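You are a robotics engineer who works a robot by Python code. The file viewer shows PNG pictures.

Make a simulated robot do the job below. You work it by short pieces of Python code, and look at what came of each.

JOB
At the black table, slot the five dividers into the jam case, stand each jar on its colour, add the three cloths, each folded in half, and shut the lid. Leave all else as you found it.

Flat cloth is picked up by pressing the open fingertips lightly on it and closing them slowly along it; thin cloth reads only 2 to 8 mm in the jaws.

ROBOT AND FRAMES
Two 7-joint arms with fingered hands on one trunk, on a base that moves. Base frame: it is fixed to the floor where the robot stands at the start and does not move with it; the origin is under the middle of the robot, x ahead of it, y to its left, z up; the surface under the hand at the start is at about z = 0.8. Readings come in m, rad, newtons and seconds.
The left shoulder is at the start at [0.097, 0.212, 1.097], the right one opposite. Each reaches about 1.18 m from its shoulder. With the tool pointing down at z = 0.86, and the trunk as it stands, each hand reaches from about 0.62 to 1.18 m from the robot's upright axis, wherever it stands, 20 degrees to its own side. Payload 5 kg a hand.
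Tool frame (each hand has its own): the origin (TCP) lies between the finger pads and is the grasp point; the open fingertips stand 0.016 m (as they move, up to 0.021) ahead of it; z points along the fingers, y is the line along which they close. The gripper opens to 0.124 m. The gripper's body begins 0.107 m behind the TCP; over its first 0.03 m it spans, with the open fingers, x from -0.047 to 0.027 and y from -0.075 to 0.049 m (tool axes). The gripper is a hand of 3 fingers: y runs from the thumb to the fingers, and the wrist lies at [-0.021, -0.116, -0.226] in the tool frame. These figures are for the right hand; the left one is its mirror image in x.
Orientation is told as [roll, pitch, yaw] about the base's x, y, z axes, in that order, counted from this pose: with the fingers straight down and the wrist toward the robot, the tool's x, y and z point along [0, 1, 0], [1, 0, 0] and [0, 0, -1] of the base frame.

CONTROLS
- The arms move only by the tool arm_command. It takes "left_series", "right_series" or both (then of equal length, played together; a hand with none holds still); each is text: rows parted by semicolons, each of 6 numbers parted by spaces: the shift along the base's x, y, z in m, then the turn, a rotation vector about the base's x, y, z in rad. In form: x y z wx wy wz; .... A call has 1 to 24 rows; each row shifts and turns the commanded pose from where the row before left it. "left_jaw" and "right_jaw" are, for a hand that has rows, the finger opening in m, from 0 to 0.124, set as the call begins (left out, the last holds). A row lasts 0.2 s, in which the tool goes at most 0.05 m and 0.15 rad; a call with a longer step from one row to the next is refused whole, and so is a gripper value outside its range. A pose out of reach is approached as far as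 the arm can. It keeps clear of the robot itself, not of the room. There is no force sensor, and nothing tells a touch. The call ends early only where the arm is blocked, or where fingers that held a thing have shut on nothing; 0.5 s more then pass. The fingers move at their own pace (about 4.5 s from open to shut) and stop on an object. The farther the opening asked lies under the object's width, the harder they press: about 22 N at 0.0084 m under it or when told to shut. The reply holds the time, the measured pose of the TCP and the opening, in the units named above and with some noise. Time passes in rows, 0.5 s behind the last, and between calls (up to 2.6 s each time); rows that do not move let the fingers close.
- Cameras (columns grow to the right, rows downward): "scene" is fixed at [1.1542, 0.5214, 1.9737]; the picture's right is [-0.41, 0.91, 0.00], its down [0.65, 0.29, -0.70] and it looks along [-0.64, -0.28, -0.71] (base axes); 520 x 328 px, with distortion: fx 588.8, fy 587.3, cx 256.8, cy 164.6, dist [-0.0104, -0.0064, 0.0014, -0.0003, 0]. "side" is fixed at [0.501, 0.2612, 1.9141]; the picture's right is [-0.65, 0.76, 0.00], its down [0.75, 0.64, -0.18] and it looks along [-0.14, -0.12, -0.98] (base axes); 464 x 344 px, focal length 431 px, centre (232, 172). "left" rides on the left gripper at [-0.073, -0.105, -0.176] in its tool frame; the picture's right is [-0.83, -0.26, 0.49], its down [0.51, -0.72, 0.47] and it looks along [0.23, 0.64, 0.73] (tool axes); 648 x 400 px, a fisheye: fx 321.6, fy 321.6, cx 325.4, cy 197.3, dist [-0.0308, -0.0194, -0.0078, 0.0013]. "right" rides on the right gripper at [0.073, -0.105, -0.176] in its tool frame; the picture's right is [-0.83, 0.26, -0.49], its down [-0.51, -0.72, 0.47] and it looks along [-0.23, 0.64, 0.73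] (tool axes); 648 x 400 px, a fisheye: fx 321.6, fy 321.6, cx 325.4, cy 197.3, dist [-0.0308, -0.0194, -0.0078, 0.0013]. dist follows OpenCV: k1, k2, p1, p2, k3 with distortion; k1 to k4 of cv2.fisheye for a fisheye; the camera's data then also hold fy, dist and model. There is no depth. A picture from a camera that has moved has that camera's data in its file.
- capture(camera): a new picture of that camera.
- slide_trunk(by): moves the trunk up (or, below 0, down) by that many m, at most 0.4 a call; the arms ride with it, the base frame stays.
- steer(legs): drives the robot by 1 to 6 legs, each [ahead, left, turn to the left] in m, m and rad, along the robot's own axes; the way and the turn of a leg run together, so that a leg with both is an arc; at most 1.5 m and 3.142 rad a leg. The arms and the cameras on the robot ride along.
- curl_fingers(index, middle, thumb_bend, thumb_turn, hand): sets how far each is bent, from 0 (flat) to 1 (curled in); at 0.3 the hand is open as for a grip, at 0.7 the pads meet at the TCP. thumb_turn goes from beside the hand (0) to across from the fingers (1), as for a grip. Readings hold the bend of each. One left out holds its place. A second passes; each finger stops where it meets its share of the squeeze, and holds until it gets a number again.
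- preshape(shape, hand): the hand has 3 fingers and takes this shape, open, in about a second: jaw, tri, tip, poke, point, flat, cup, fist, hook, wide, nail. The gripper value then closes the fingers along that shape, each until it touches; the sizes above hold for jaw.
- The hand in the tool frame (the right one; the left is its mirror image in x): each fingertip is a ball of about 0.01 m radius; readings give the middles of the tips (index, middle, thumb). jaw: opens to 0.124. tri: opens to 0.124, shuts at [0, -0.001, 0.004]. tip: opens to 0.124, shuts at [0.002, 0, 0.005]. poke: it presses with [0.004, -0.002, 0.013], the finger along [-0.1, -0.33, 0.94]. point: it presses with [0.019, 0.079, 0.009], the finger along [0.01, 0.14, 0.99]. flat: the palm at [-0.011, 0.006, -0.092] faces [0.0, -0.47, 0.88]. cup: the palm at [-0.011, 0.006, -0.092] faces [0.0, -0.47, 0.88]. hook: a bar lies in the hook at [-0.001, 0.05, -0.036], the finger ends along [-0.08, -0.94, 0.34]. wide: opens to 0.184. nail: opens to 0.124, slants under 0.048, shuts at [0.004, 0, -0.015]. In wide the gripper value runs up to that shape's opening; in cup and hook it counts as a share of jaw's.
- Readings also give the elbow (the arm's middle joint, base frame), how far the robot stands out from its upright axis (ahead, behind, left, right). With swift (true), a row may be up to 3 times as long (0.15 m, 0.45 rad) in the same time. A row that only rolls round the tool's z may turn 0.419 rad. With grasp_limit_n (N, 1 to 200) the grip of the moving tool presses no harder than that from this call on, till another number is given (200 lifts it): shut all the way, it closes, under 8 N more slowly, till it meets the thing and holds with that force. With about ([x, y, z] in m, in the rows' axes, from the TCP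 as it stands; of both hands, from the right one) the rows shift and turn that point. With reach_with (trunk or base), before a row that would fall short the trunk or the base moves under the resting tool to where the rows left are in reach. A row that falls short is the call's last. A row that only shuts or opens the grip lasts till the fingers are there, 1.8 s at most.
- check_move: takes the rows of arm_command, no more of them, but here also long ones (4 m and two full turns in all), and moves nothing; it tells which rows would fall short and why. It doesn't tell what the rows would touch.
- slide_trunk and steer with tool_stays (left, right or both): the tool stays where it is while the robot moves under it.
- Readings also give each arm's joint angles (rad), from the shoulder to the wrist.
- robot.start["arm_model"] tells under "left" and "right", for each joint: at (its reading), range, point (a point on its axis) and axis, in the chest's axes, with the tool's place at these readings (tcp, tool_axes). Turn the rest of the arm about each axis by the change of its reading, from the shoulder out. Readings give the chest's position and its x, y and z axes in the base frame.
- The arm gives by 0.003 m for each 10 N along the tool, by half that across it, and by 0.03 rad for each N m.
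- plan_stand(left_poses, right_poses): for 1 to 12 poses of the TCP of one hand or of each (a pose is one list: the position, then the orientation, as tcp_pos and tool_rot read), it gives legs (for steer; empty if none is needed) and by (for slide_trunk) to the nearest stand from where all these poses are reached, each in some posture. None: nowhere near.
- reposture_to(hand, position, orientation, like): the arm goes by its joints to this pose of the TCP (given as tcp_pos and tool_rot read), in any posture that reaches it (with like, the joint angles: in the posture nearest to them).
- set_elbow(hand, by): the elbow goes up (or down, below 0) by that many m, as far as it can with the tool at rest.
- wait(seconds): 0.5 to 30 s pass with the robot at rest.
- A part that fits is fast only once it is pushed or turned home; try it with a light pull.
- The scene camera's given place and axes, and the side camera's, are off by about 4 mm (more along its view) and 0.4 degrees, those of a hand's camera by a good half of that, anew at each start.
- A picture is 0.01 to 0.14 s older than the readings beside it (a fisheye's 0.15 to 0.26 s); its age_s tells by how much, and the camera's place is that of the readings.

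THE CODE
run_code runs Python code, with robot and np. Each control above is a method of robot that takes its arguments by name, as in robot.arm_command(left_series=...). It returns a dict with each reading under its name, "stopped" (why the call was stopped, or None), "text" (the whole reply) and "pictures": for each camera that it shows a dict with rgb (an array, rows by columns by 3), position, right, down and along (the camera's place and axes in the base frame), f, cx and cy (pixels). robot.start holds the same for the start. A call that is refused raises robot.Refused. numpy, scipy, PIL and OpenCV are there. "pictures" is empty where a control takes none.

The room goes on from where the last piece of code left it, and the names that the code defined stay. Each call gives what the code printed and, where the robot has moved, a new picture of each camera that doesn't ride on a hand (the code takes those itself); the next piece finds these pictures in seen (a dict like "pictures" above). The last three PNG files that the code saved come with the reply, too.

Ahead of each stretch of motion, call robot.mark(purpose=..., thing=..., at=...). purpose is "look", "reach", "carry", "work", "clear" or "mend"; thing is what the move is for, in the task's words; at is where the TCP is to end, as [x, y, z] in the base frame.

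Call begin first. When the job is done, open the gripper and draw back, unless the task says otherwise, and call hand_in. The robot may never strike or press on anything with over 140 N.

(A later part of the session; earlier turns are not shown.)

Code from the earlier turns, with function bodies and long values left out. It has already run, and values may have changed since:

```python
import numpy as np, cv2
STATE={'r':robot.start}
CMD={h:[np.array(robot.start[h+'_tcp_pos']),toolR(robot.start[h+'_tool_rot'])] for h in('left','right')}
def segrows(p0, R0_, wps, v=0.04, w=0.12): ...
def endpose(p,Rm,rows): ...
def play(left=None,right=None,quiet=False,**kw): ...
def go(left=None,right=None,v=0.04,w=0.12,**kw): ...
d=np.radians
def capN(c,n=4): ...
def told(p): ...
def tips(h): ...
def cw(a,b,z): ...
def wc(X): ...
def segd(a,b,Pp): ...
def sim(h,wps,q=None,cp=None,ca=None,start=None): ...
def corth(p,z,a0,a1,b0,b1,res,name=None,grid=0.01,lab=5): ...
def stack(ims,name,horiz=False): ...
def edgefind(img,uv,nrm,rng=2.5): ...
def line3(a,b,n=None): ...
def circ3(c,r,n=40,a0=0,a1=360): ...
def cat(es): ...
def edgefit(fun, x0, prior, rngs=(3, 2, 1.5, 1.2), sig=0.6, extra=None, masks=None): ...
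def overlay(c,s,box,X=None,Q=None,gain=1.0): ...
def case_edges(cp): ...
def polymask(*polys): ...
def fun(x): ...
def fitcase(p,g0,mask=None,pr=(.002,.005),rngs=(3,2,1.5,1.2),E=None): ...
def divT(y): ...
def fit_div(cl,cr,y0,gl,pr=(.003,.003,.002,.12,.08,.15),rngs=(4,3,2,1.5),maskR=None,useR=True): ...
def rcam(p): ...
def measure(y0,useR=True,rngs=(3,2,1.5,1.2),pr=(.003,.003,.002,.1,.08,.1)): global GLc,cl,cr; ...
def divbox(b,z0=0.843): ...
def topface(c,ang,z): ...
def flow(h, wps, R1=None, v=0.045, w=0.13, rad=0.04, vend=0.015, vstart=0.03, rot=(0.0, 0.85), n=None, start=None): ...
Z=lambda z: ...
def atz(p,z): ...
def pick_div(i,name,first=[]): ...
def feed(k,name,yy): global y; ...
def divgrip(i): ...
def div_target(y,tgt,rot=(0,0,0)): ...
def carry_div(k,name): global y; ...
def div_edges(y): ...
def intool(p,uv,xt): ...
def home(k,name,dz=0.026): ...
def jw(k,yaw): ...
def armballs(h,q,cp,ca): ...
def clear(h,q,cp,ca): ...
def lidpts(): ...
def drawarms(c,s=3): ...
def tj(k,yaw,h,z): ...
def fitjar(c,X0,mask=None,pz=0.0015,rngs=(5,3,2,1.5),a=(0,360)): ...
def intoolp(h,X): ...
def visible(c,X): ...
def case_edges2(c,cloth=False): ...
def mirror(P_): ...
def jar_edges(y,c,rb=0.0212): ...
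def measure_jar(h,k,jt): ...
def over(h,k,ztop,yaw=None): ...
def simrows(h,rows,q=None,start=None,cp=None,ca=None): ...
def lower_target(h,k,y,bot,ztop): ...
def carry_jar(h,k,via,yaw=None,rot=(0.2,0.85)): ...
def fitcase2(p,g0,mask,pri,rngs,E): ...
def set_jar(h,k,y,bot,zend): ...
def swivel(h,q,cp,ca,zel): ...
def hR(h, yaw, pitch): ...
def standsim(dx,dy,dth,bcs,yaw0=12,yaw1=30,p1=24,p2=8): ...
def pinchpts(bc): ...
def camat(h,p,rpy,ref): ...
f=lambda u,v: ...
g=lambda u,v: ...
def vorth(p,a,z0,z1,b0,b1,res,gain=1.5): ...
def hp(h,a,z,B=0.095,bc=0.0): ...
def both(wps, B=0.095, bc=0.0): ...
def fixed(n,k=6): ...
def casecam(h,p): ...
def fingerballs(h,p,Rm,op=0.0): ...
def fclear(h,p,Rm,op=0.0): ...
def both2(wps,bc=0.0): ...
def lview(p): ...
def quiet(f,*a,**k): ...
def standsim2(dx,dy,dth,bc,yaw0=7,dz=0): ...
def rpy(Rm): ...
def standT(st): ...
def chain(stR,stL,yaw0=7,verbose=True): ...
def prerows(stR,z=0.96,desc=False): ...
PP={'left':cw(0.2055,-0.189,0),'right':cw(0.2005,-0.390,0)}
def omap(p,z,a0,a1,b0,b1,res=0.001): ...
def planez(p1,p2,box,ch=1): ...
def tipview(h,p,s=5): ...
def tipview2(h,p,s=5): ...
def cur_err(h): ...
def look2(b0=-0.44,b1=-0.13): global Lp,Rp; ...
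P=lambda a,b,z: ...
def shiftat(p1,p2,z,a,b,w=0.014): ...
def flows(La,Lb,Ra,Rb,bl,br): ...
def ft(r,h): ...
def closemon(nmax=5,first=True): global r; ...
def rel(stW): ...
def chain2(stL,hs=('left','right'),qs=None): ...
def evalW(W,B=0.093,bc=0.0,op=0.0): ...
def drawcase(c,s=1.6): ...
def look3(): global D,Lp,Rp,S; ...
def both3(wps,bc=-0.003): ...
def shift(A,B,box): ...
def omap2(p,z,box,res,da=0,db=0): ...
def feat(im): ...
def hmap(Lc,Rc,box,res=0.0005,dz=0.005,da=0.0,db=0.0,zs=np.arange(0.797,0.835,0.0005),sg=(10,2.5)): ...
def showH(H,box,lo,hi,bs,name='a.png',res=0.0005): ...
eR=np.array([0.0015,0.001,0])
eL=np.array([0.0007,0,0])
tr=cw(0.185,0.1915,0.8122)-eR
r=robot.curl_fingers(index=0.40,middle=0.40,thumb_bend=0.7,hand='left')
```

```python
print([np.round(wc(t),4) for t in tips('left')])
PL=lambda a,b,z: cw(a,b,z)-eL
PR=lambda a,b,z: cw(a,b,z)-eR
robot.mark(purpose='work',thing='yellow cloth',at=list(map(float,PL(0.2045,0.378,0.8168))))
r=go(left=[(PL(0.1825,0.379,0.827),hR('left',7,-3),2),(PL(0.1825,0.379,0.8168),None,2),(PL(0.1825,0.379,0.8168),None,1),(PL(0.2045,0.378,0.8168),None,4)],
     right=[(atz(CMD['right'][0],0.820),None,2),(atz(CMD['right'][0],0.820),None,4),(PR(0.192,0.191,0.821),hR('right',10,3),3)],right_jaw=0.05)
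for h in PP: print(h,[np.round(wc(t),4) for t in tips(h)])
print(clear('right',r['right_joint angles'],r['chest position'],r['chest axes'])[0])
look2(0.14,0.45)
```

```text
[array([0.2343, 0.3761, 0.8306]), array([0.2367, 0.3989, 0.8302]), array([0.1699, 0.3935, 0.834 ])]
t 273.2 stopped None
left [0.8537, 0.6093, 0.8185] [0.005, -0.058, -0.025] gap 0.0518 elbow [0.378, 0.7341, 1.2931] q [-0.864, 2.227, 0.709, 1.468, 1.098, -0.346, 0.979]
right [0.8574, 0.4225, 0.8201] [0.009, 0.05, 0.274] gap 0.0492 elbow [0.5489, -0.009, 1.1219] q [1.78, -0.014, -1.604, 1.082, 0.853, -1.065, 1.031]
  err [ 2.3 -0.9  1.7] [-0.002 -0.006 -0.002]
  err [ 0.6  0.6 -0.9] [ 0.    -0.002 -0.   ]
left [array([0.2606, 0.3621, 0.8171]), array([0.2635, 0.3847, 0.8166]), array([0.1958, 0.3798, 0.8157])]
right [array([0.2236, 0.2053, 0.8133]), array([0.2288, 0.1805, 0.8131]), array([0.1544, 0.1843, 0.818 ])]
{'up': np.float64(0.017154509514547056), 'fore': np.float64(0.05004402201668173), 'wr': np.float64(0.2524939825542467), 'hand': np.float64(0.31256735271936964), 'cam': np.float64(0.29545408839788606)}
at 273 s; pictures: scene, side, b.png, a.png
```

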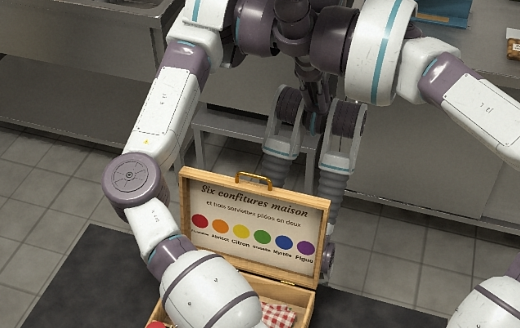

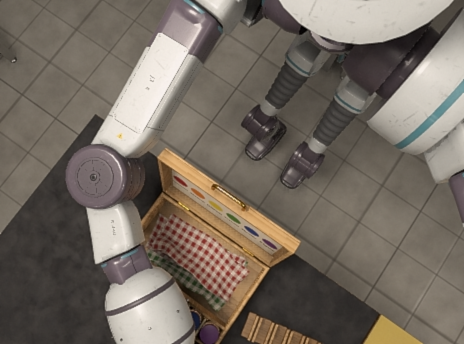

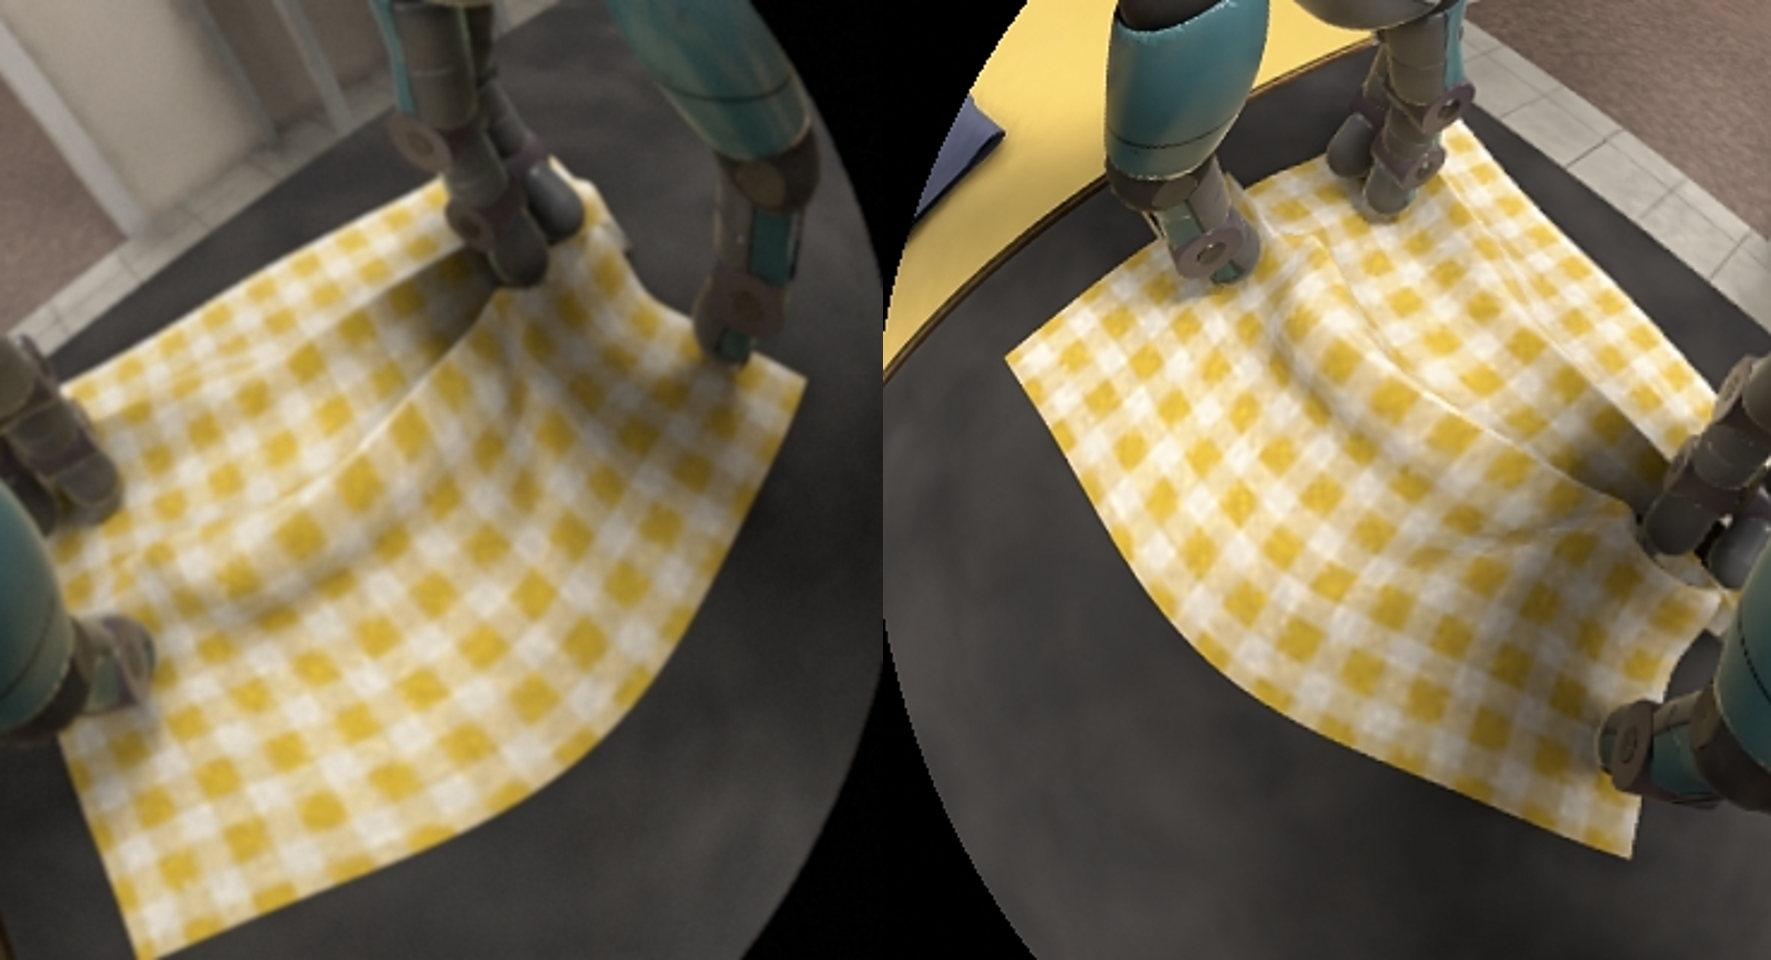

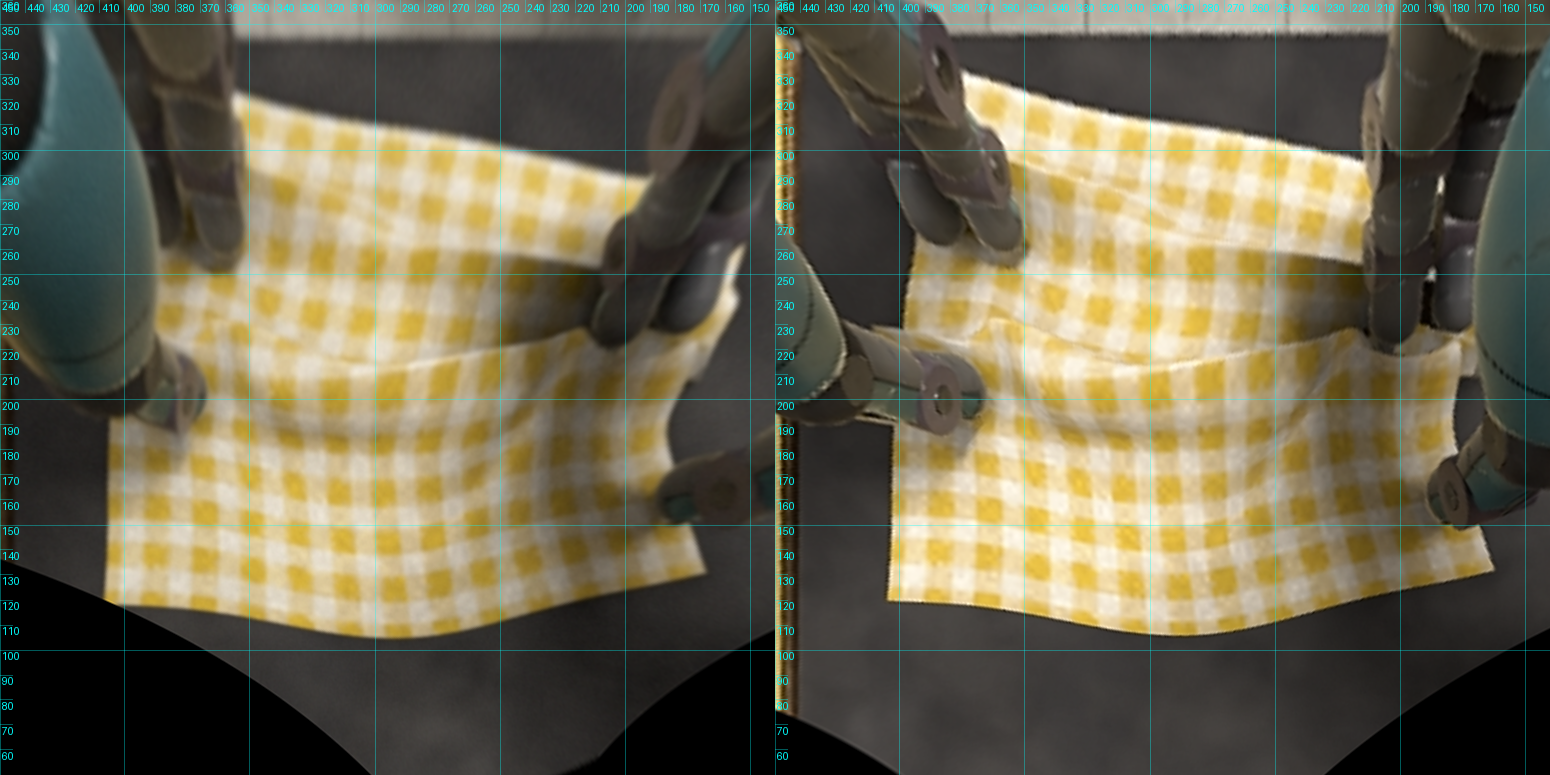

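```python
robot.mark(purpose='mend',thing='yellow cloth',at=list(map(float,PR(0.205,0.195,0.845))))
r=go(right=[(PR(0.193,0.192,0.838),None,1),(PR(0.203,0.195,0.848),None,1)])
print(clear('right',r['right_joint angles'],r['chest position'],r['chest axes'])[0])
look2(0.14,0.45)
Lp=capN('left',10);Rp=capN('right',10); Lc,Rc=told(Lp),told(Rp)
box=(0.11,0.32,0.17,0.40)
H,Q=hmap(Lc,Rc,box,da=0.0005,db=-0.0035,zs=np.arange(0.795,0.835,0.0005),sg=(10,4))
showH(H,box,0.795,0.835,(0.22,0.24,0.27,0.30,0.33,0.35),'b.png')
stack([overlay(Lp,7,(440,40,630,200),gain=1.1)],'c.png')
```

```text
t 274.2 stopped None
right [0.8682, 0.4269, 0.8469] [0.008, 0.053, 0.274] gap 0.0492 elbow [0.5522, -0.0021, 1.139] q [1.815, -0.028, -1.595, 1.056, 0.895, -1.075, 1.004]
  err [ 0.9 -0.1 -1.1] [-0.001  0.001 -0.   ]
{'up': np.float64(0.02359795796397962), 'fore': np.float64(0.055143478373148355), 'wr': np.float64(0.26890541093131404), 'hand': np.float64(0.3288841058267583), 'cam': np.float64(0.31224816718127174)}
at 274 s; pictures: scene, side, a.png, b.png, c.png
```

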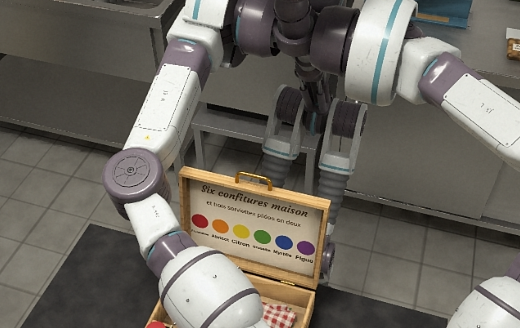

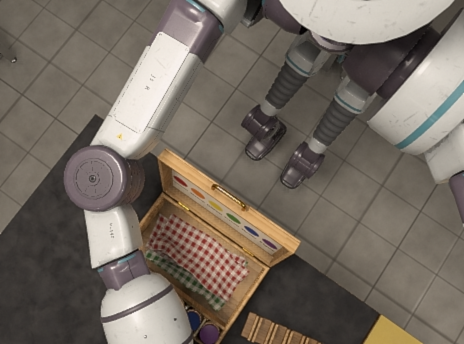

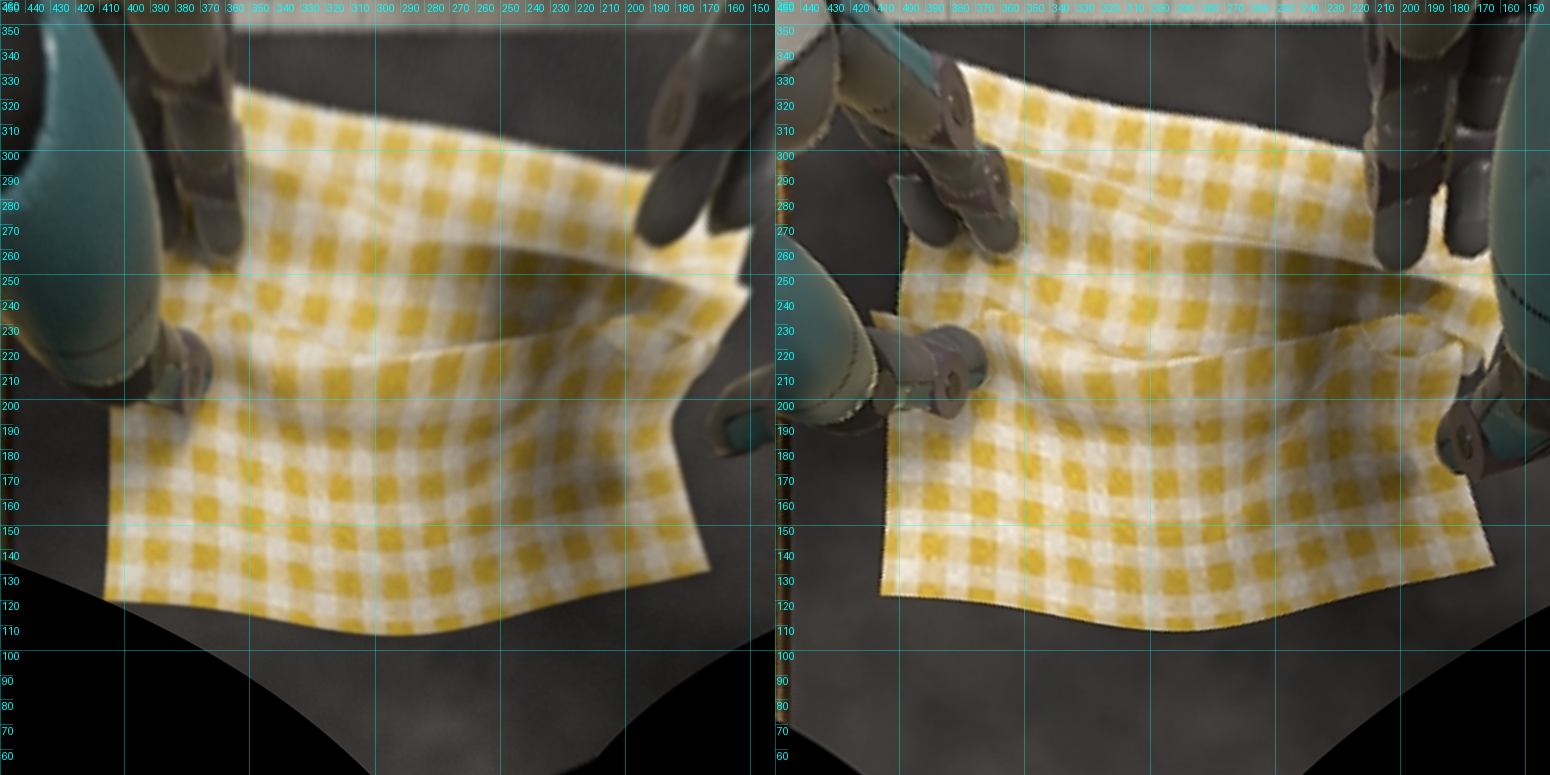

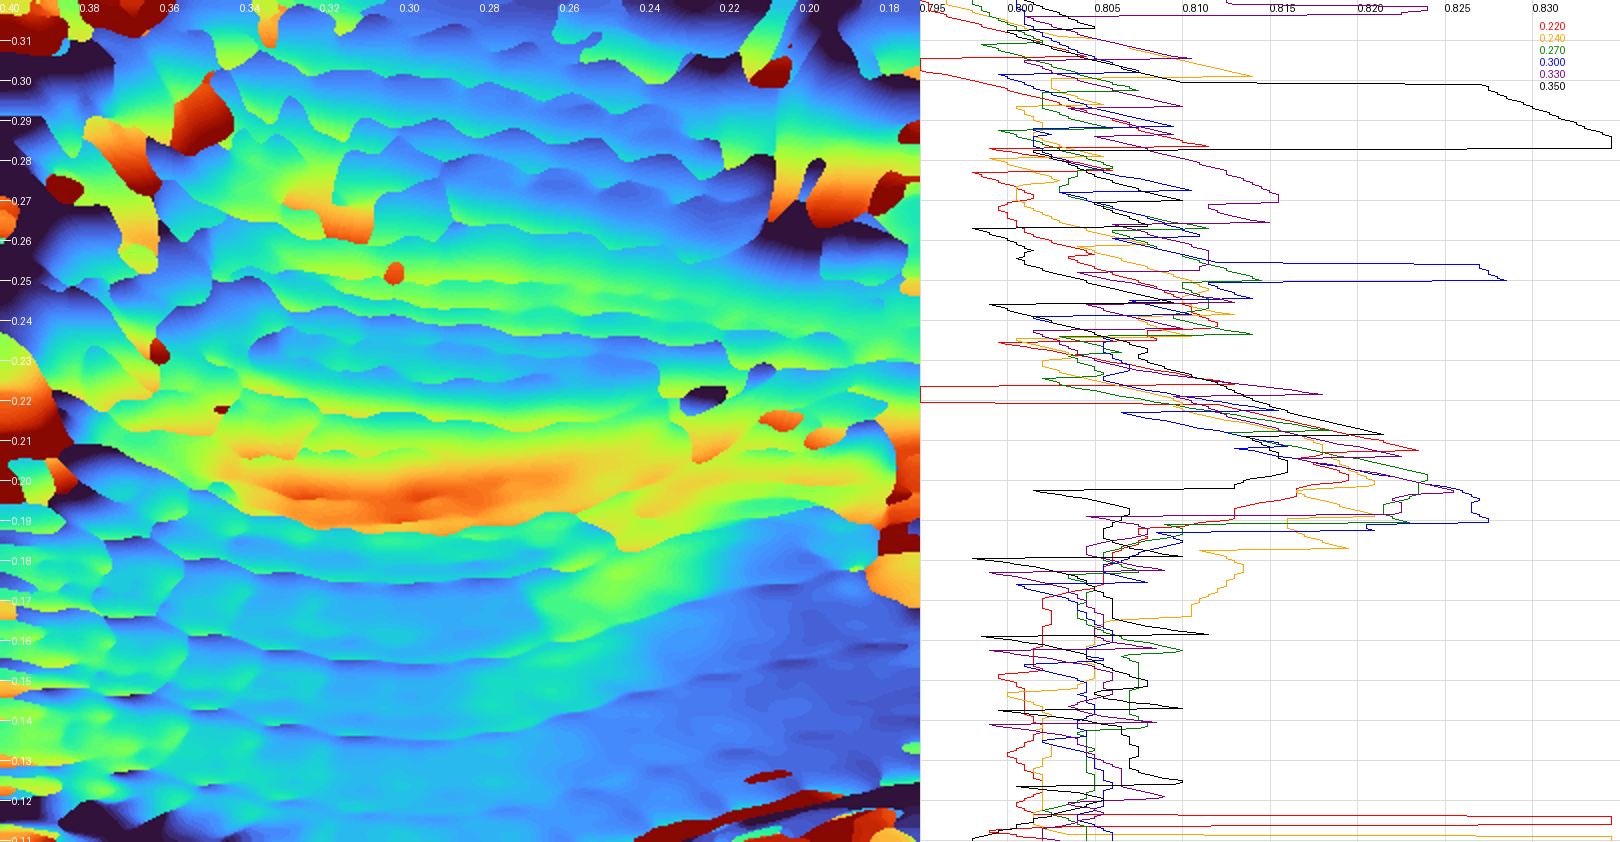

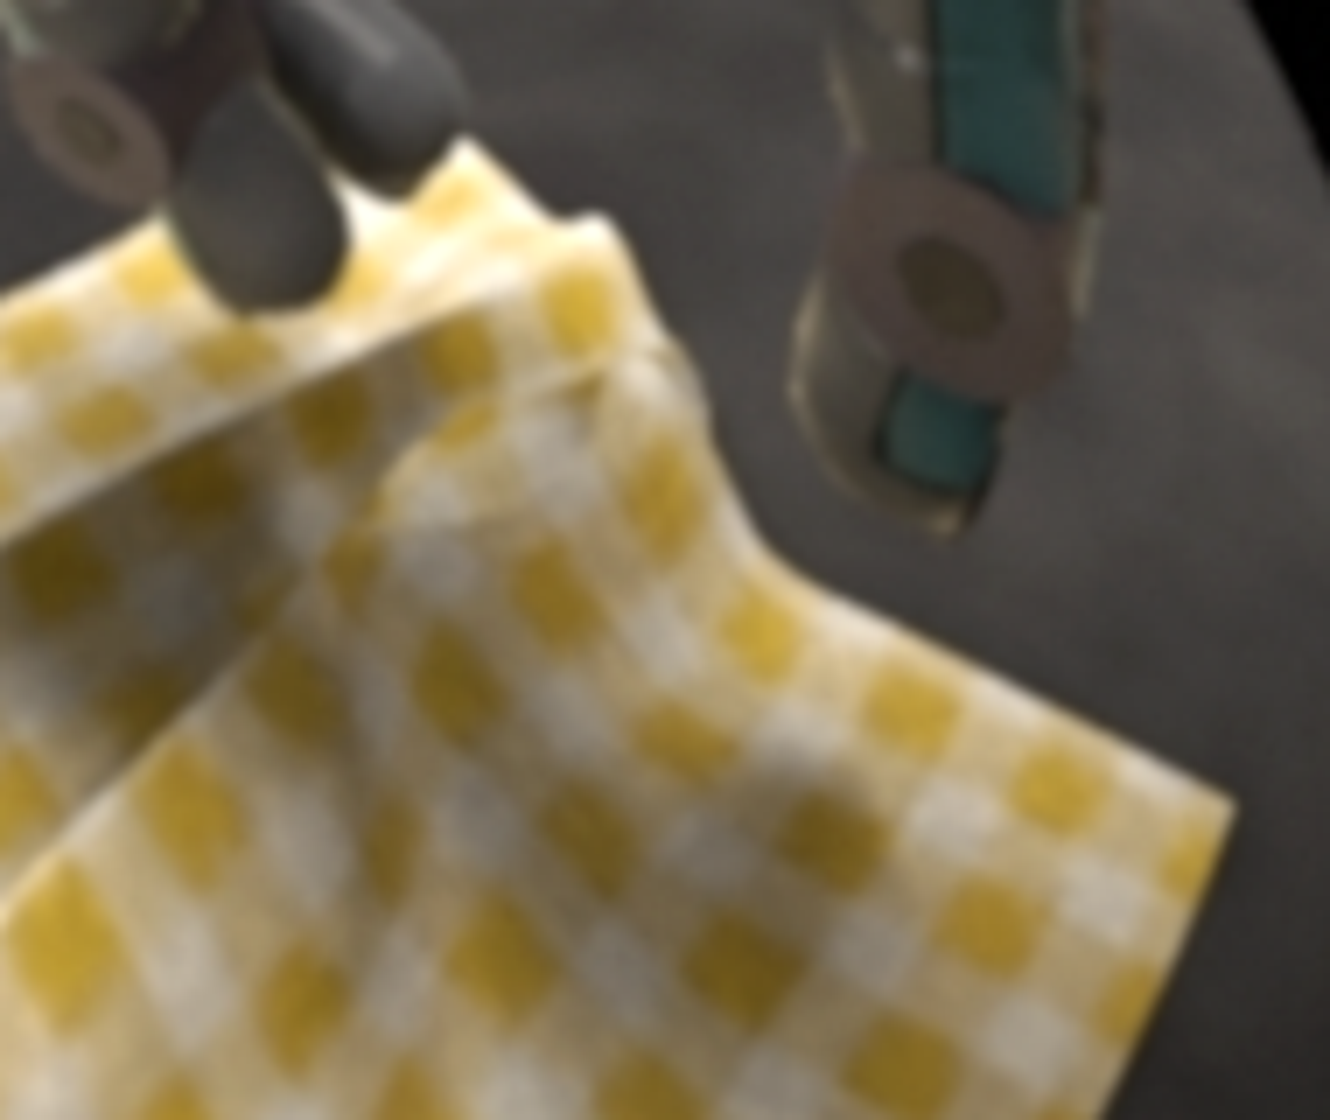

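```python
r=STATE['r']
zl=0.8172+0.003
oL=segrows(*CMD['left'],[(PL(0.2025,0.378,0.8215),hR('left',7,1),1),(PL(0.2025,0.378,0.8198),hR('left',7,4),1),(PL(0.2025,0.378,0.8198),None,4),(PL(0.180,0.385,0.8198),None,4),(PL(0.181,0.385,0.842),None,2)])
zr=0.8132+0.0355*np.sin(d(16))-0.0015
oR=segrows(*CMD['right'],[(PR(0.178,0.199,0.842),hR('right',10,-16),3),(PR(0.175,0.200,zr),None,3),(PR(0.154,0.198,zr),None,4),(PR(0.156,0.198,0.845),None,2)])
print(zr,len(oL),len(oR)); ok=simrows('right',oR)[0]
p,Rm=endpose(*CMD['right'],oR[:10]); print(fclear('right',p,Rm,0.05))
if ok>0.012:
    robot.mark(purpose='mend',thing='yellow cloth',at=list(map(float,PR(0.154,0.198,zr))))
    r=play(left=oL,right=oR)
    print(clear('right',r['right_joint angles'],r['chest position'],r['chest axes'])[0])
    look2(0.14,0.45)
```

```text
0.8214851261315036 12 12
right 12 rows e0.000 elb [ 0.55 -0.05  1.13] q [ 1.79  0.08 -1.72  1.42  0.41 -1.14  1.43] up 0.034 fore 0.062 wr 0.141 hand 0.220 cam 0.204
('part', np.float64(0.0343))
t 277.1 stopped None
left [0.8287, 0.6148, 0.8417] [-0.009, 0.065, -0.026] gap 0.0514 elbow [0.3779, 0.727, 1.3311] q [-0.733, 2.257, 0.578, 1.484, 1.504, -0.391, 0.665]
right [0.8207, 0.4258, 0.8448] [-0.044, -0.274, 0.277] gap 0.0503 elbow [0.551, -0.0531, 1.12] q [1.785, 0.079, -1.703, 1.421, 0.405, -1.14, 1.421]
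  err [ 1.3 -0.1 -0.3] [-0.001 -0.004 -0.003]
  err [ 0.4  0.5 -0.2] [ 0.005  0.002 -0.002]
{'up': np.float64(0.0489782029607337), 'fore': np.float64(0.06790161161372787), 'wr': np.float64(0.1475401264581773), 'hand': np.float64(0.22657024373170617), 'cam': np.float64(0.21021672473903769)}
at 277 s; pictures: scene, side, b.png, a.png
```

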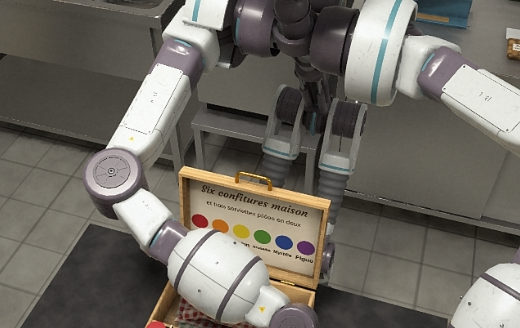

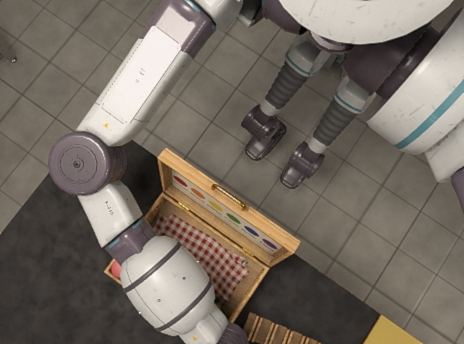

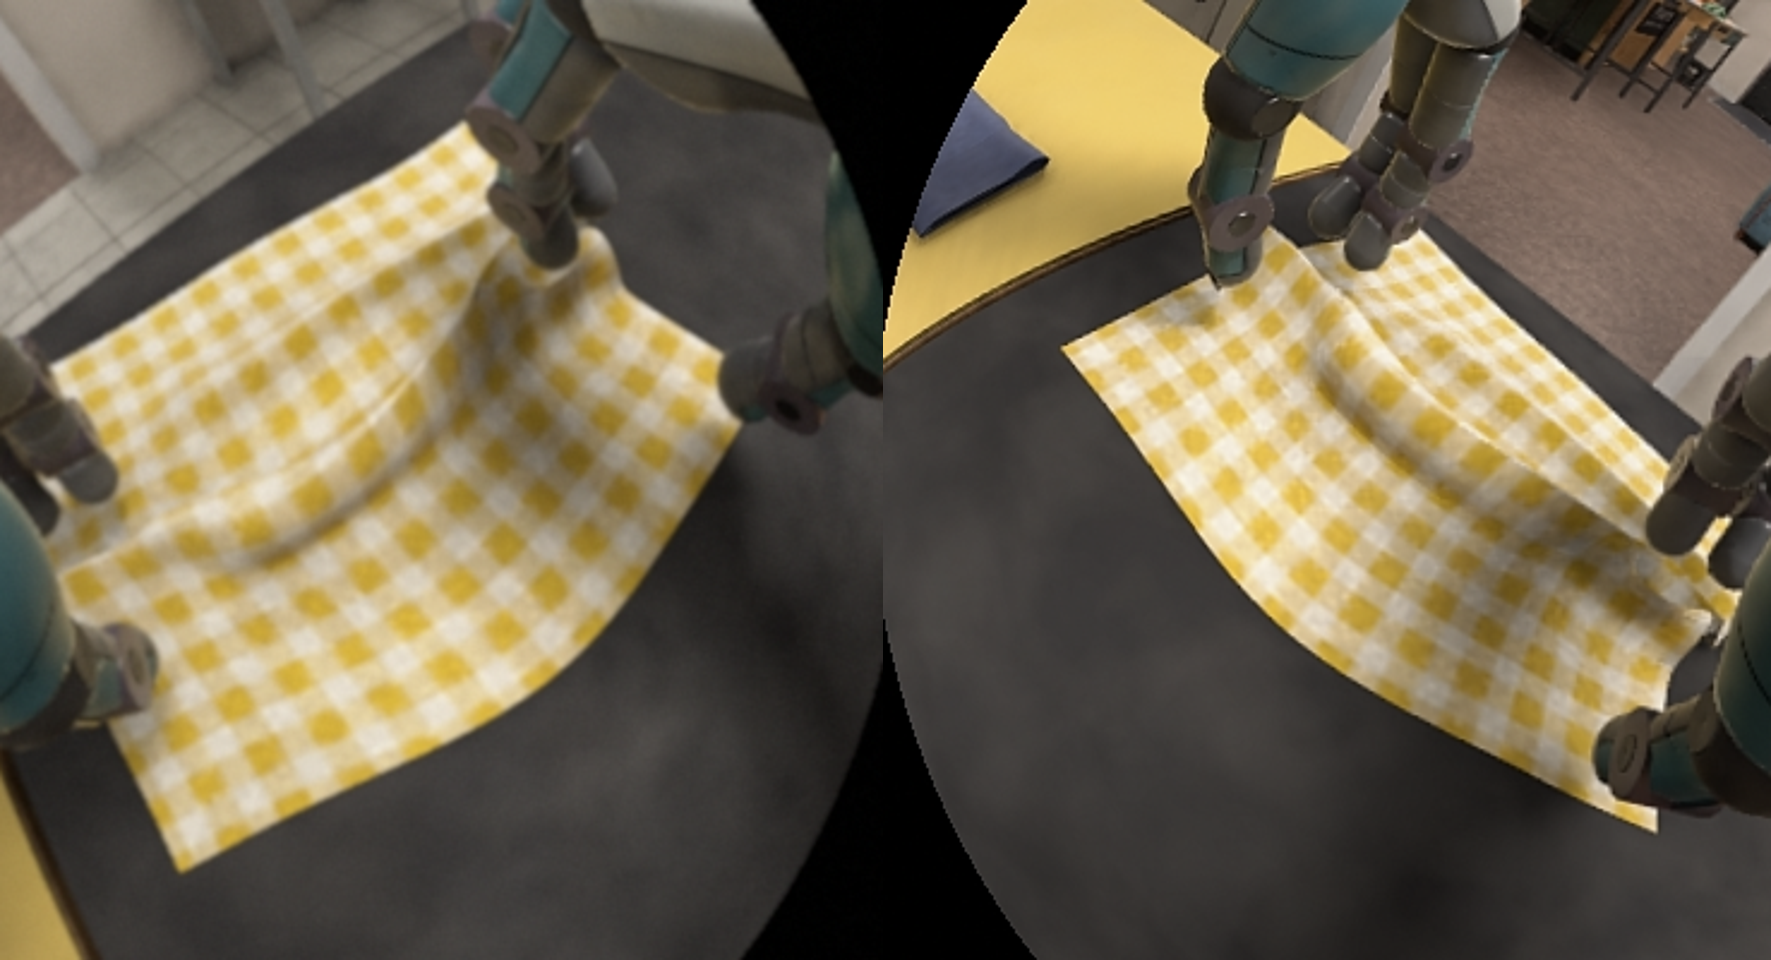

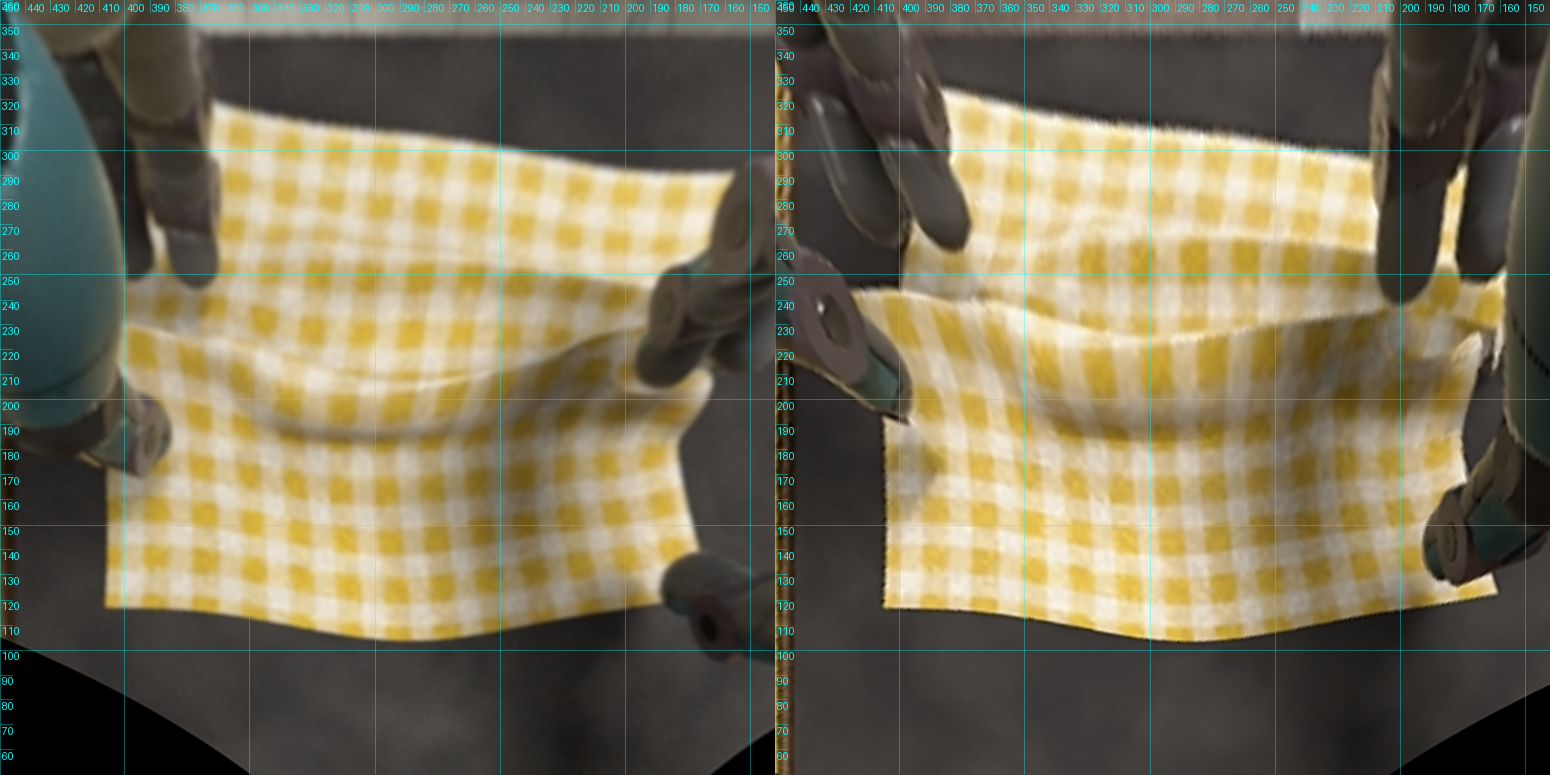

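```python
robot.mark(purpose='reach',thing='yellow cloth',at=list(map(float,PL(0.2105,0.381,0.817))))
r=go(left=[(PL(0.2105,0.381,0.842),hR('left',7,1.8),4)],right=[(PR(0.208,0.199,0.840),hR('right',12,2.5),4)],left_jaw=0.04,right_jaw=0.04)
for h in PP: print(h,[np.round(wc(t),4) for t in tips(h)])
print(clear('right',r['right_joint angles'],r['chest position'],r['chest axes'])[0])
look2(0.14,0.45)
```

```text
t 278.6 stopped None
left [0.8581, 0.6132, 0.8416] [-0.005, 0.035, -0.026] gap 0.04 elbow [0.3948, 0.714, 1.3231] q [-0.773, 2.295, 0.604, 1.412, 1.536, -0.367, 0.639]
right [0.8725, 0.4312, 0.8399] [0.01, 0.047, 0.311] gap 0.0407 elbow [0.5509, 0.0029, 1.1371] q [1.815, -0.038, -1.606, 1.025, 0.915, -1.035, 0.956]
  err [ 1.  -0.6 -0.4] [-0.001  0.004 -0.003]
  err [ 0.6 -0.3 -0.1] [-0.     0.004  0.002]
left [array([0.2389, 0.3686, 0.836 ]), array([0.2429, 0.3921, 0.8354]), array([0.1797, 0.3849, 0.8385])]
right [array([0.2331, 0.2119, 0.8331]), array([0.2388, 0.1887, 0.8338]), array([0.1763, 0.1915, 0.8371])]
{'up': np.float64(0.01955732891130045), 'fore': np.float64(0.052238017837667225), 'wr': np.float64(0.27324925938849975), 'hand': np.float64(0.3328634763213146), 'cam': np.float64(0.31266019532947903)}
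at 279 s; pictures: scene, side, b.png, a.png
```

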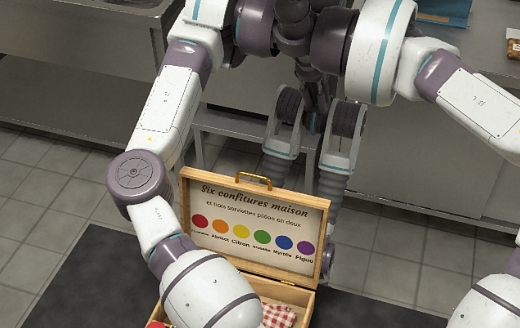

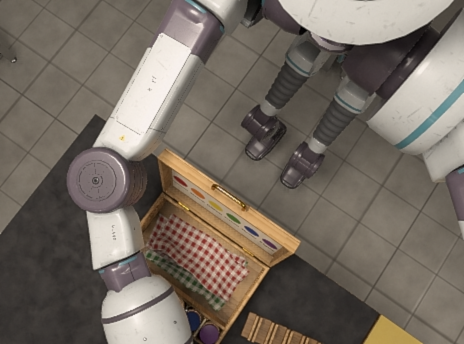

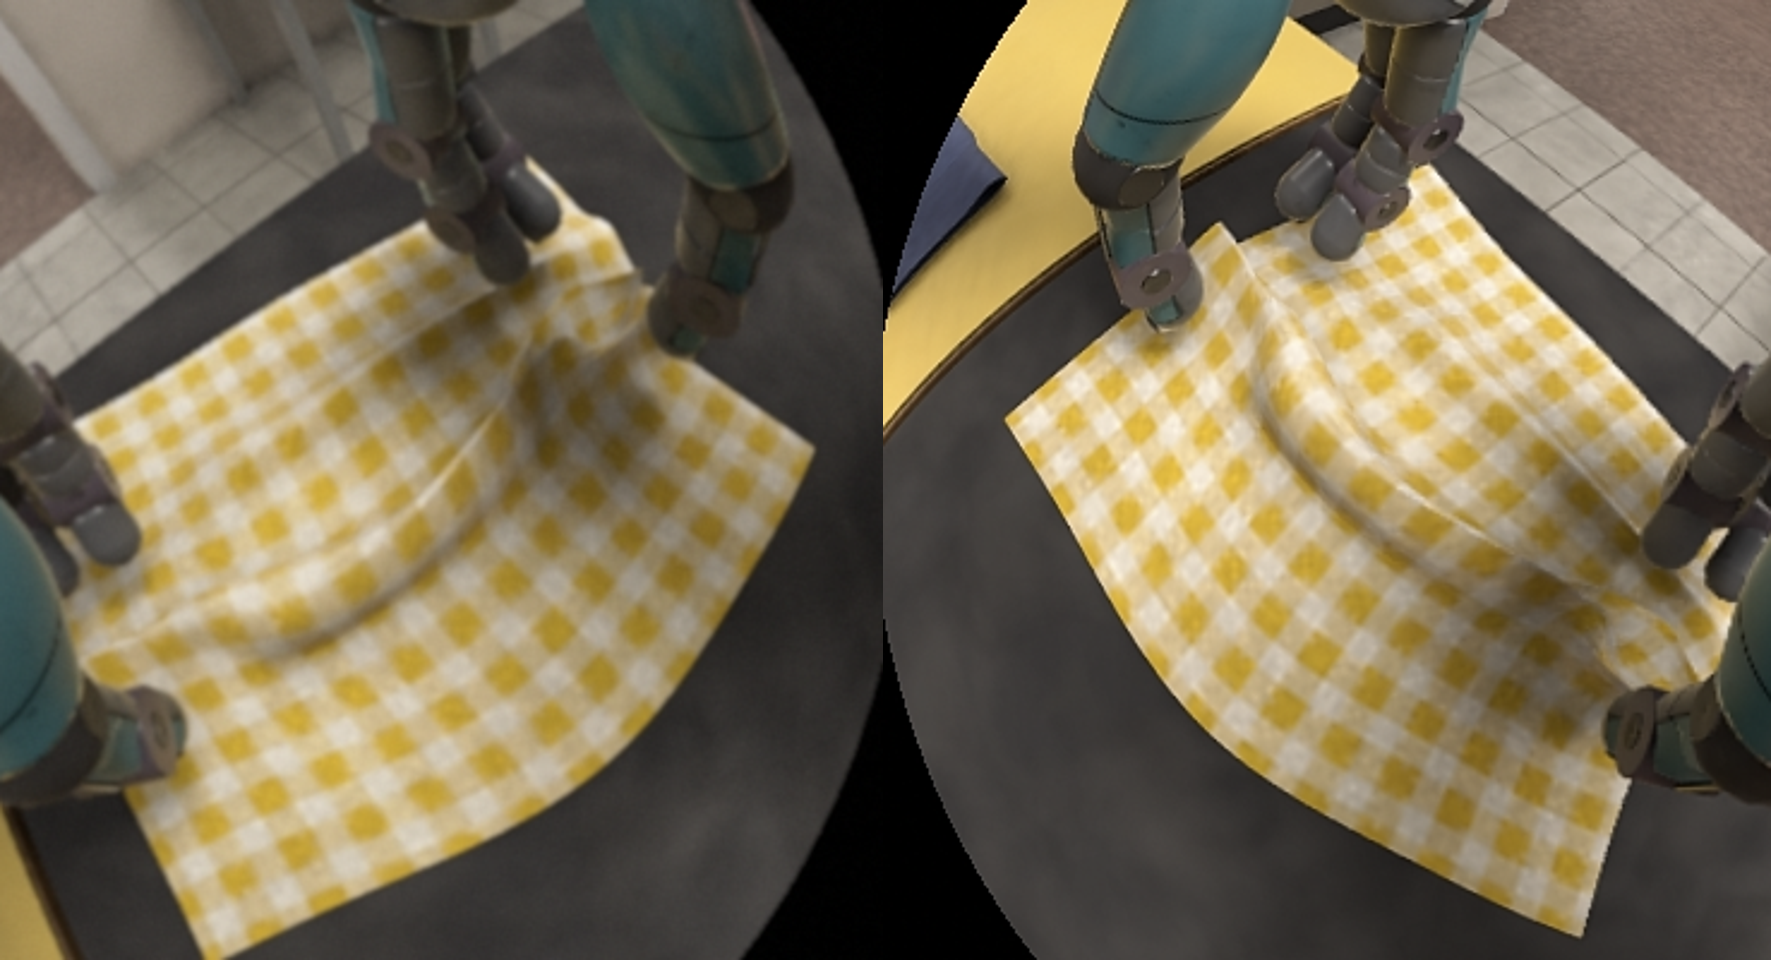

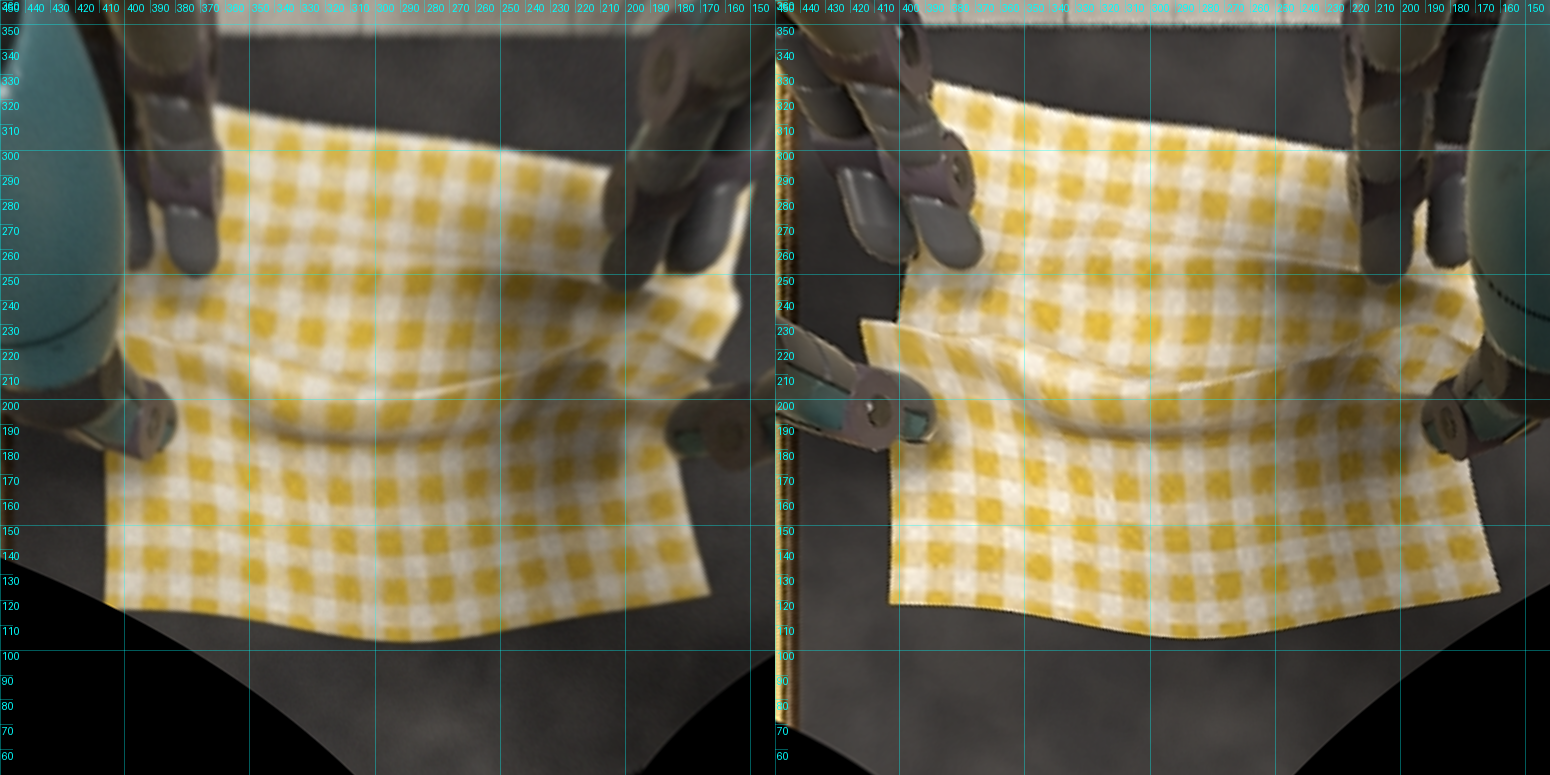

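```python
robot.mark(purpose='work',thing='yellow cloth',at=list(map(float,PL(0.1885,0.384,0.8175))))
zl=0.8178; zr=0.8122
r=go(left=[(PL(0.2105,0.381,zl),None,3),(PL(0.2105,0.381,zl),None,1),(PL(0.1875,0.384,zl),None,4)],
     right=[(PR(0.209,0.199,zr),None,3),(PR(0.209,0.199,zr),None,1),(PR(0.190,0.201,zr),None,4)])
for h in PP: print(h,[np.round(wc(t),4) for t in tips(h)])
print(clear('right',r['right_joint angles'],r['chest position'],r['chest axes'])[0])
look2(0.14,0.45)
```

```text
t 280.7 stopped None
left [0.8358, 0.6138, 0.8189] [-0.003, 0.023, -0.026] gap 0.0407 elbow [0.3871, 0.7221, 1.3192] q [-0.777, 2.272, 0.571, 1.468, 1.361, -0.326, 0.806]
right [0.8565, 0.4308, 0.8141] [0.007, 0.037, 0.311] gap 0.0411 elbow [0.549, -0.004, 1.1239] q [1.789, -0.024, -1.635, 1.072, 0.864, -1.023, 1.021]
  err [ 1.9 -0.7  1.1] [ 0.001 -0.008 -0.003]
  err [ 2.7 -0.9  1.9] [-0.    -0.006  0.002]
left [array([0.2156, 0.3723, 0.8126]), array([0.2203, 0.3946, 0.8148]), array([0.1576, 0.3878, 0.8154])]
right [array([0.218 , 0.2124, 0.8082]), array([0.2235, 0.1904, 0.8072]), array([0.1603, 0.1927, 0.811 ])]
{'up': np.float64(0.015139055964330086), 'fore': np.float64(0.0486471589004584), 'wr': np.float64(0.24927094529497978), 'hand': np.float64(0.3100817406737239), 'cam': np.float64(0.29116773602188095)}
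at 281 s; pictures: scene, side, b.png, a.png
```

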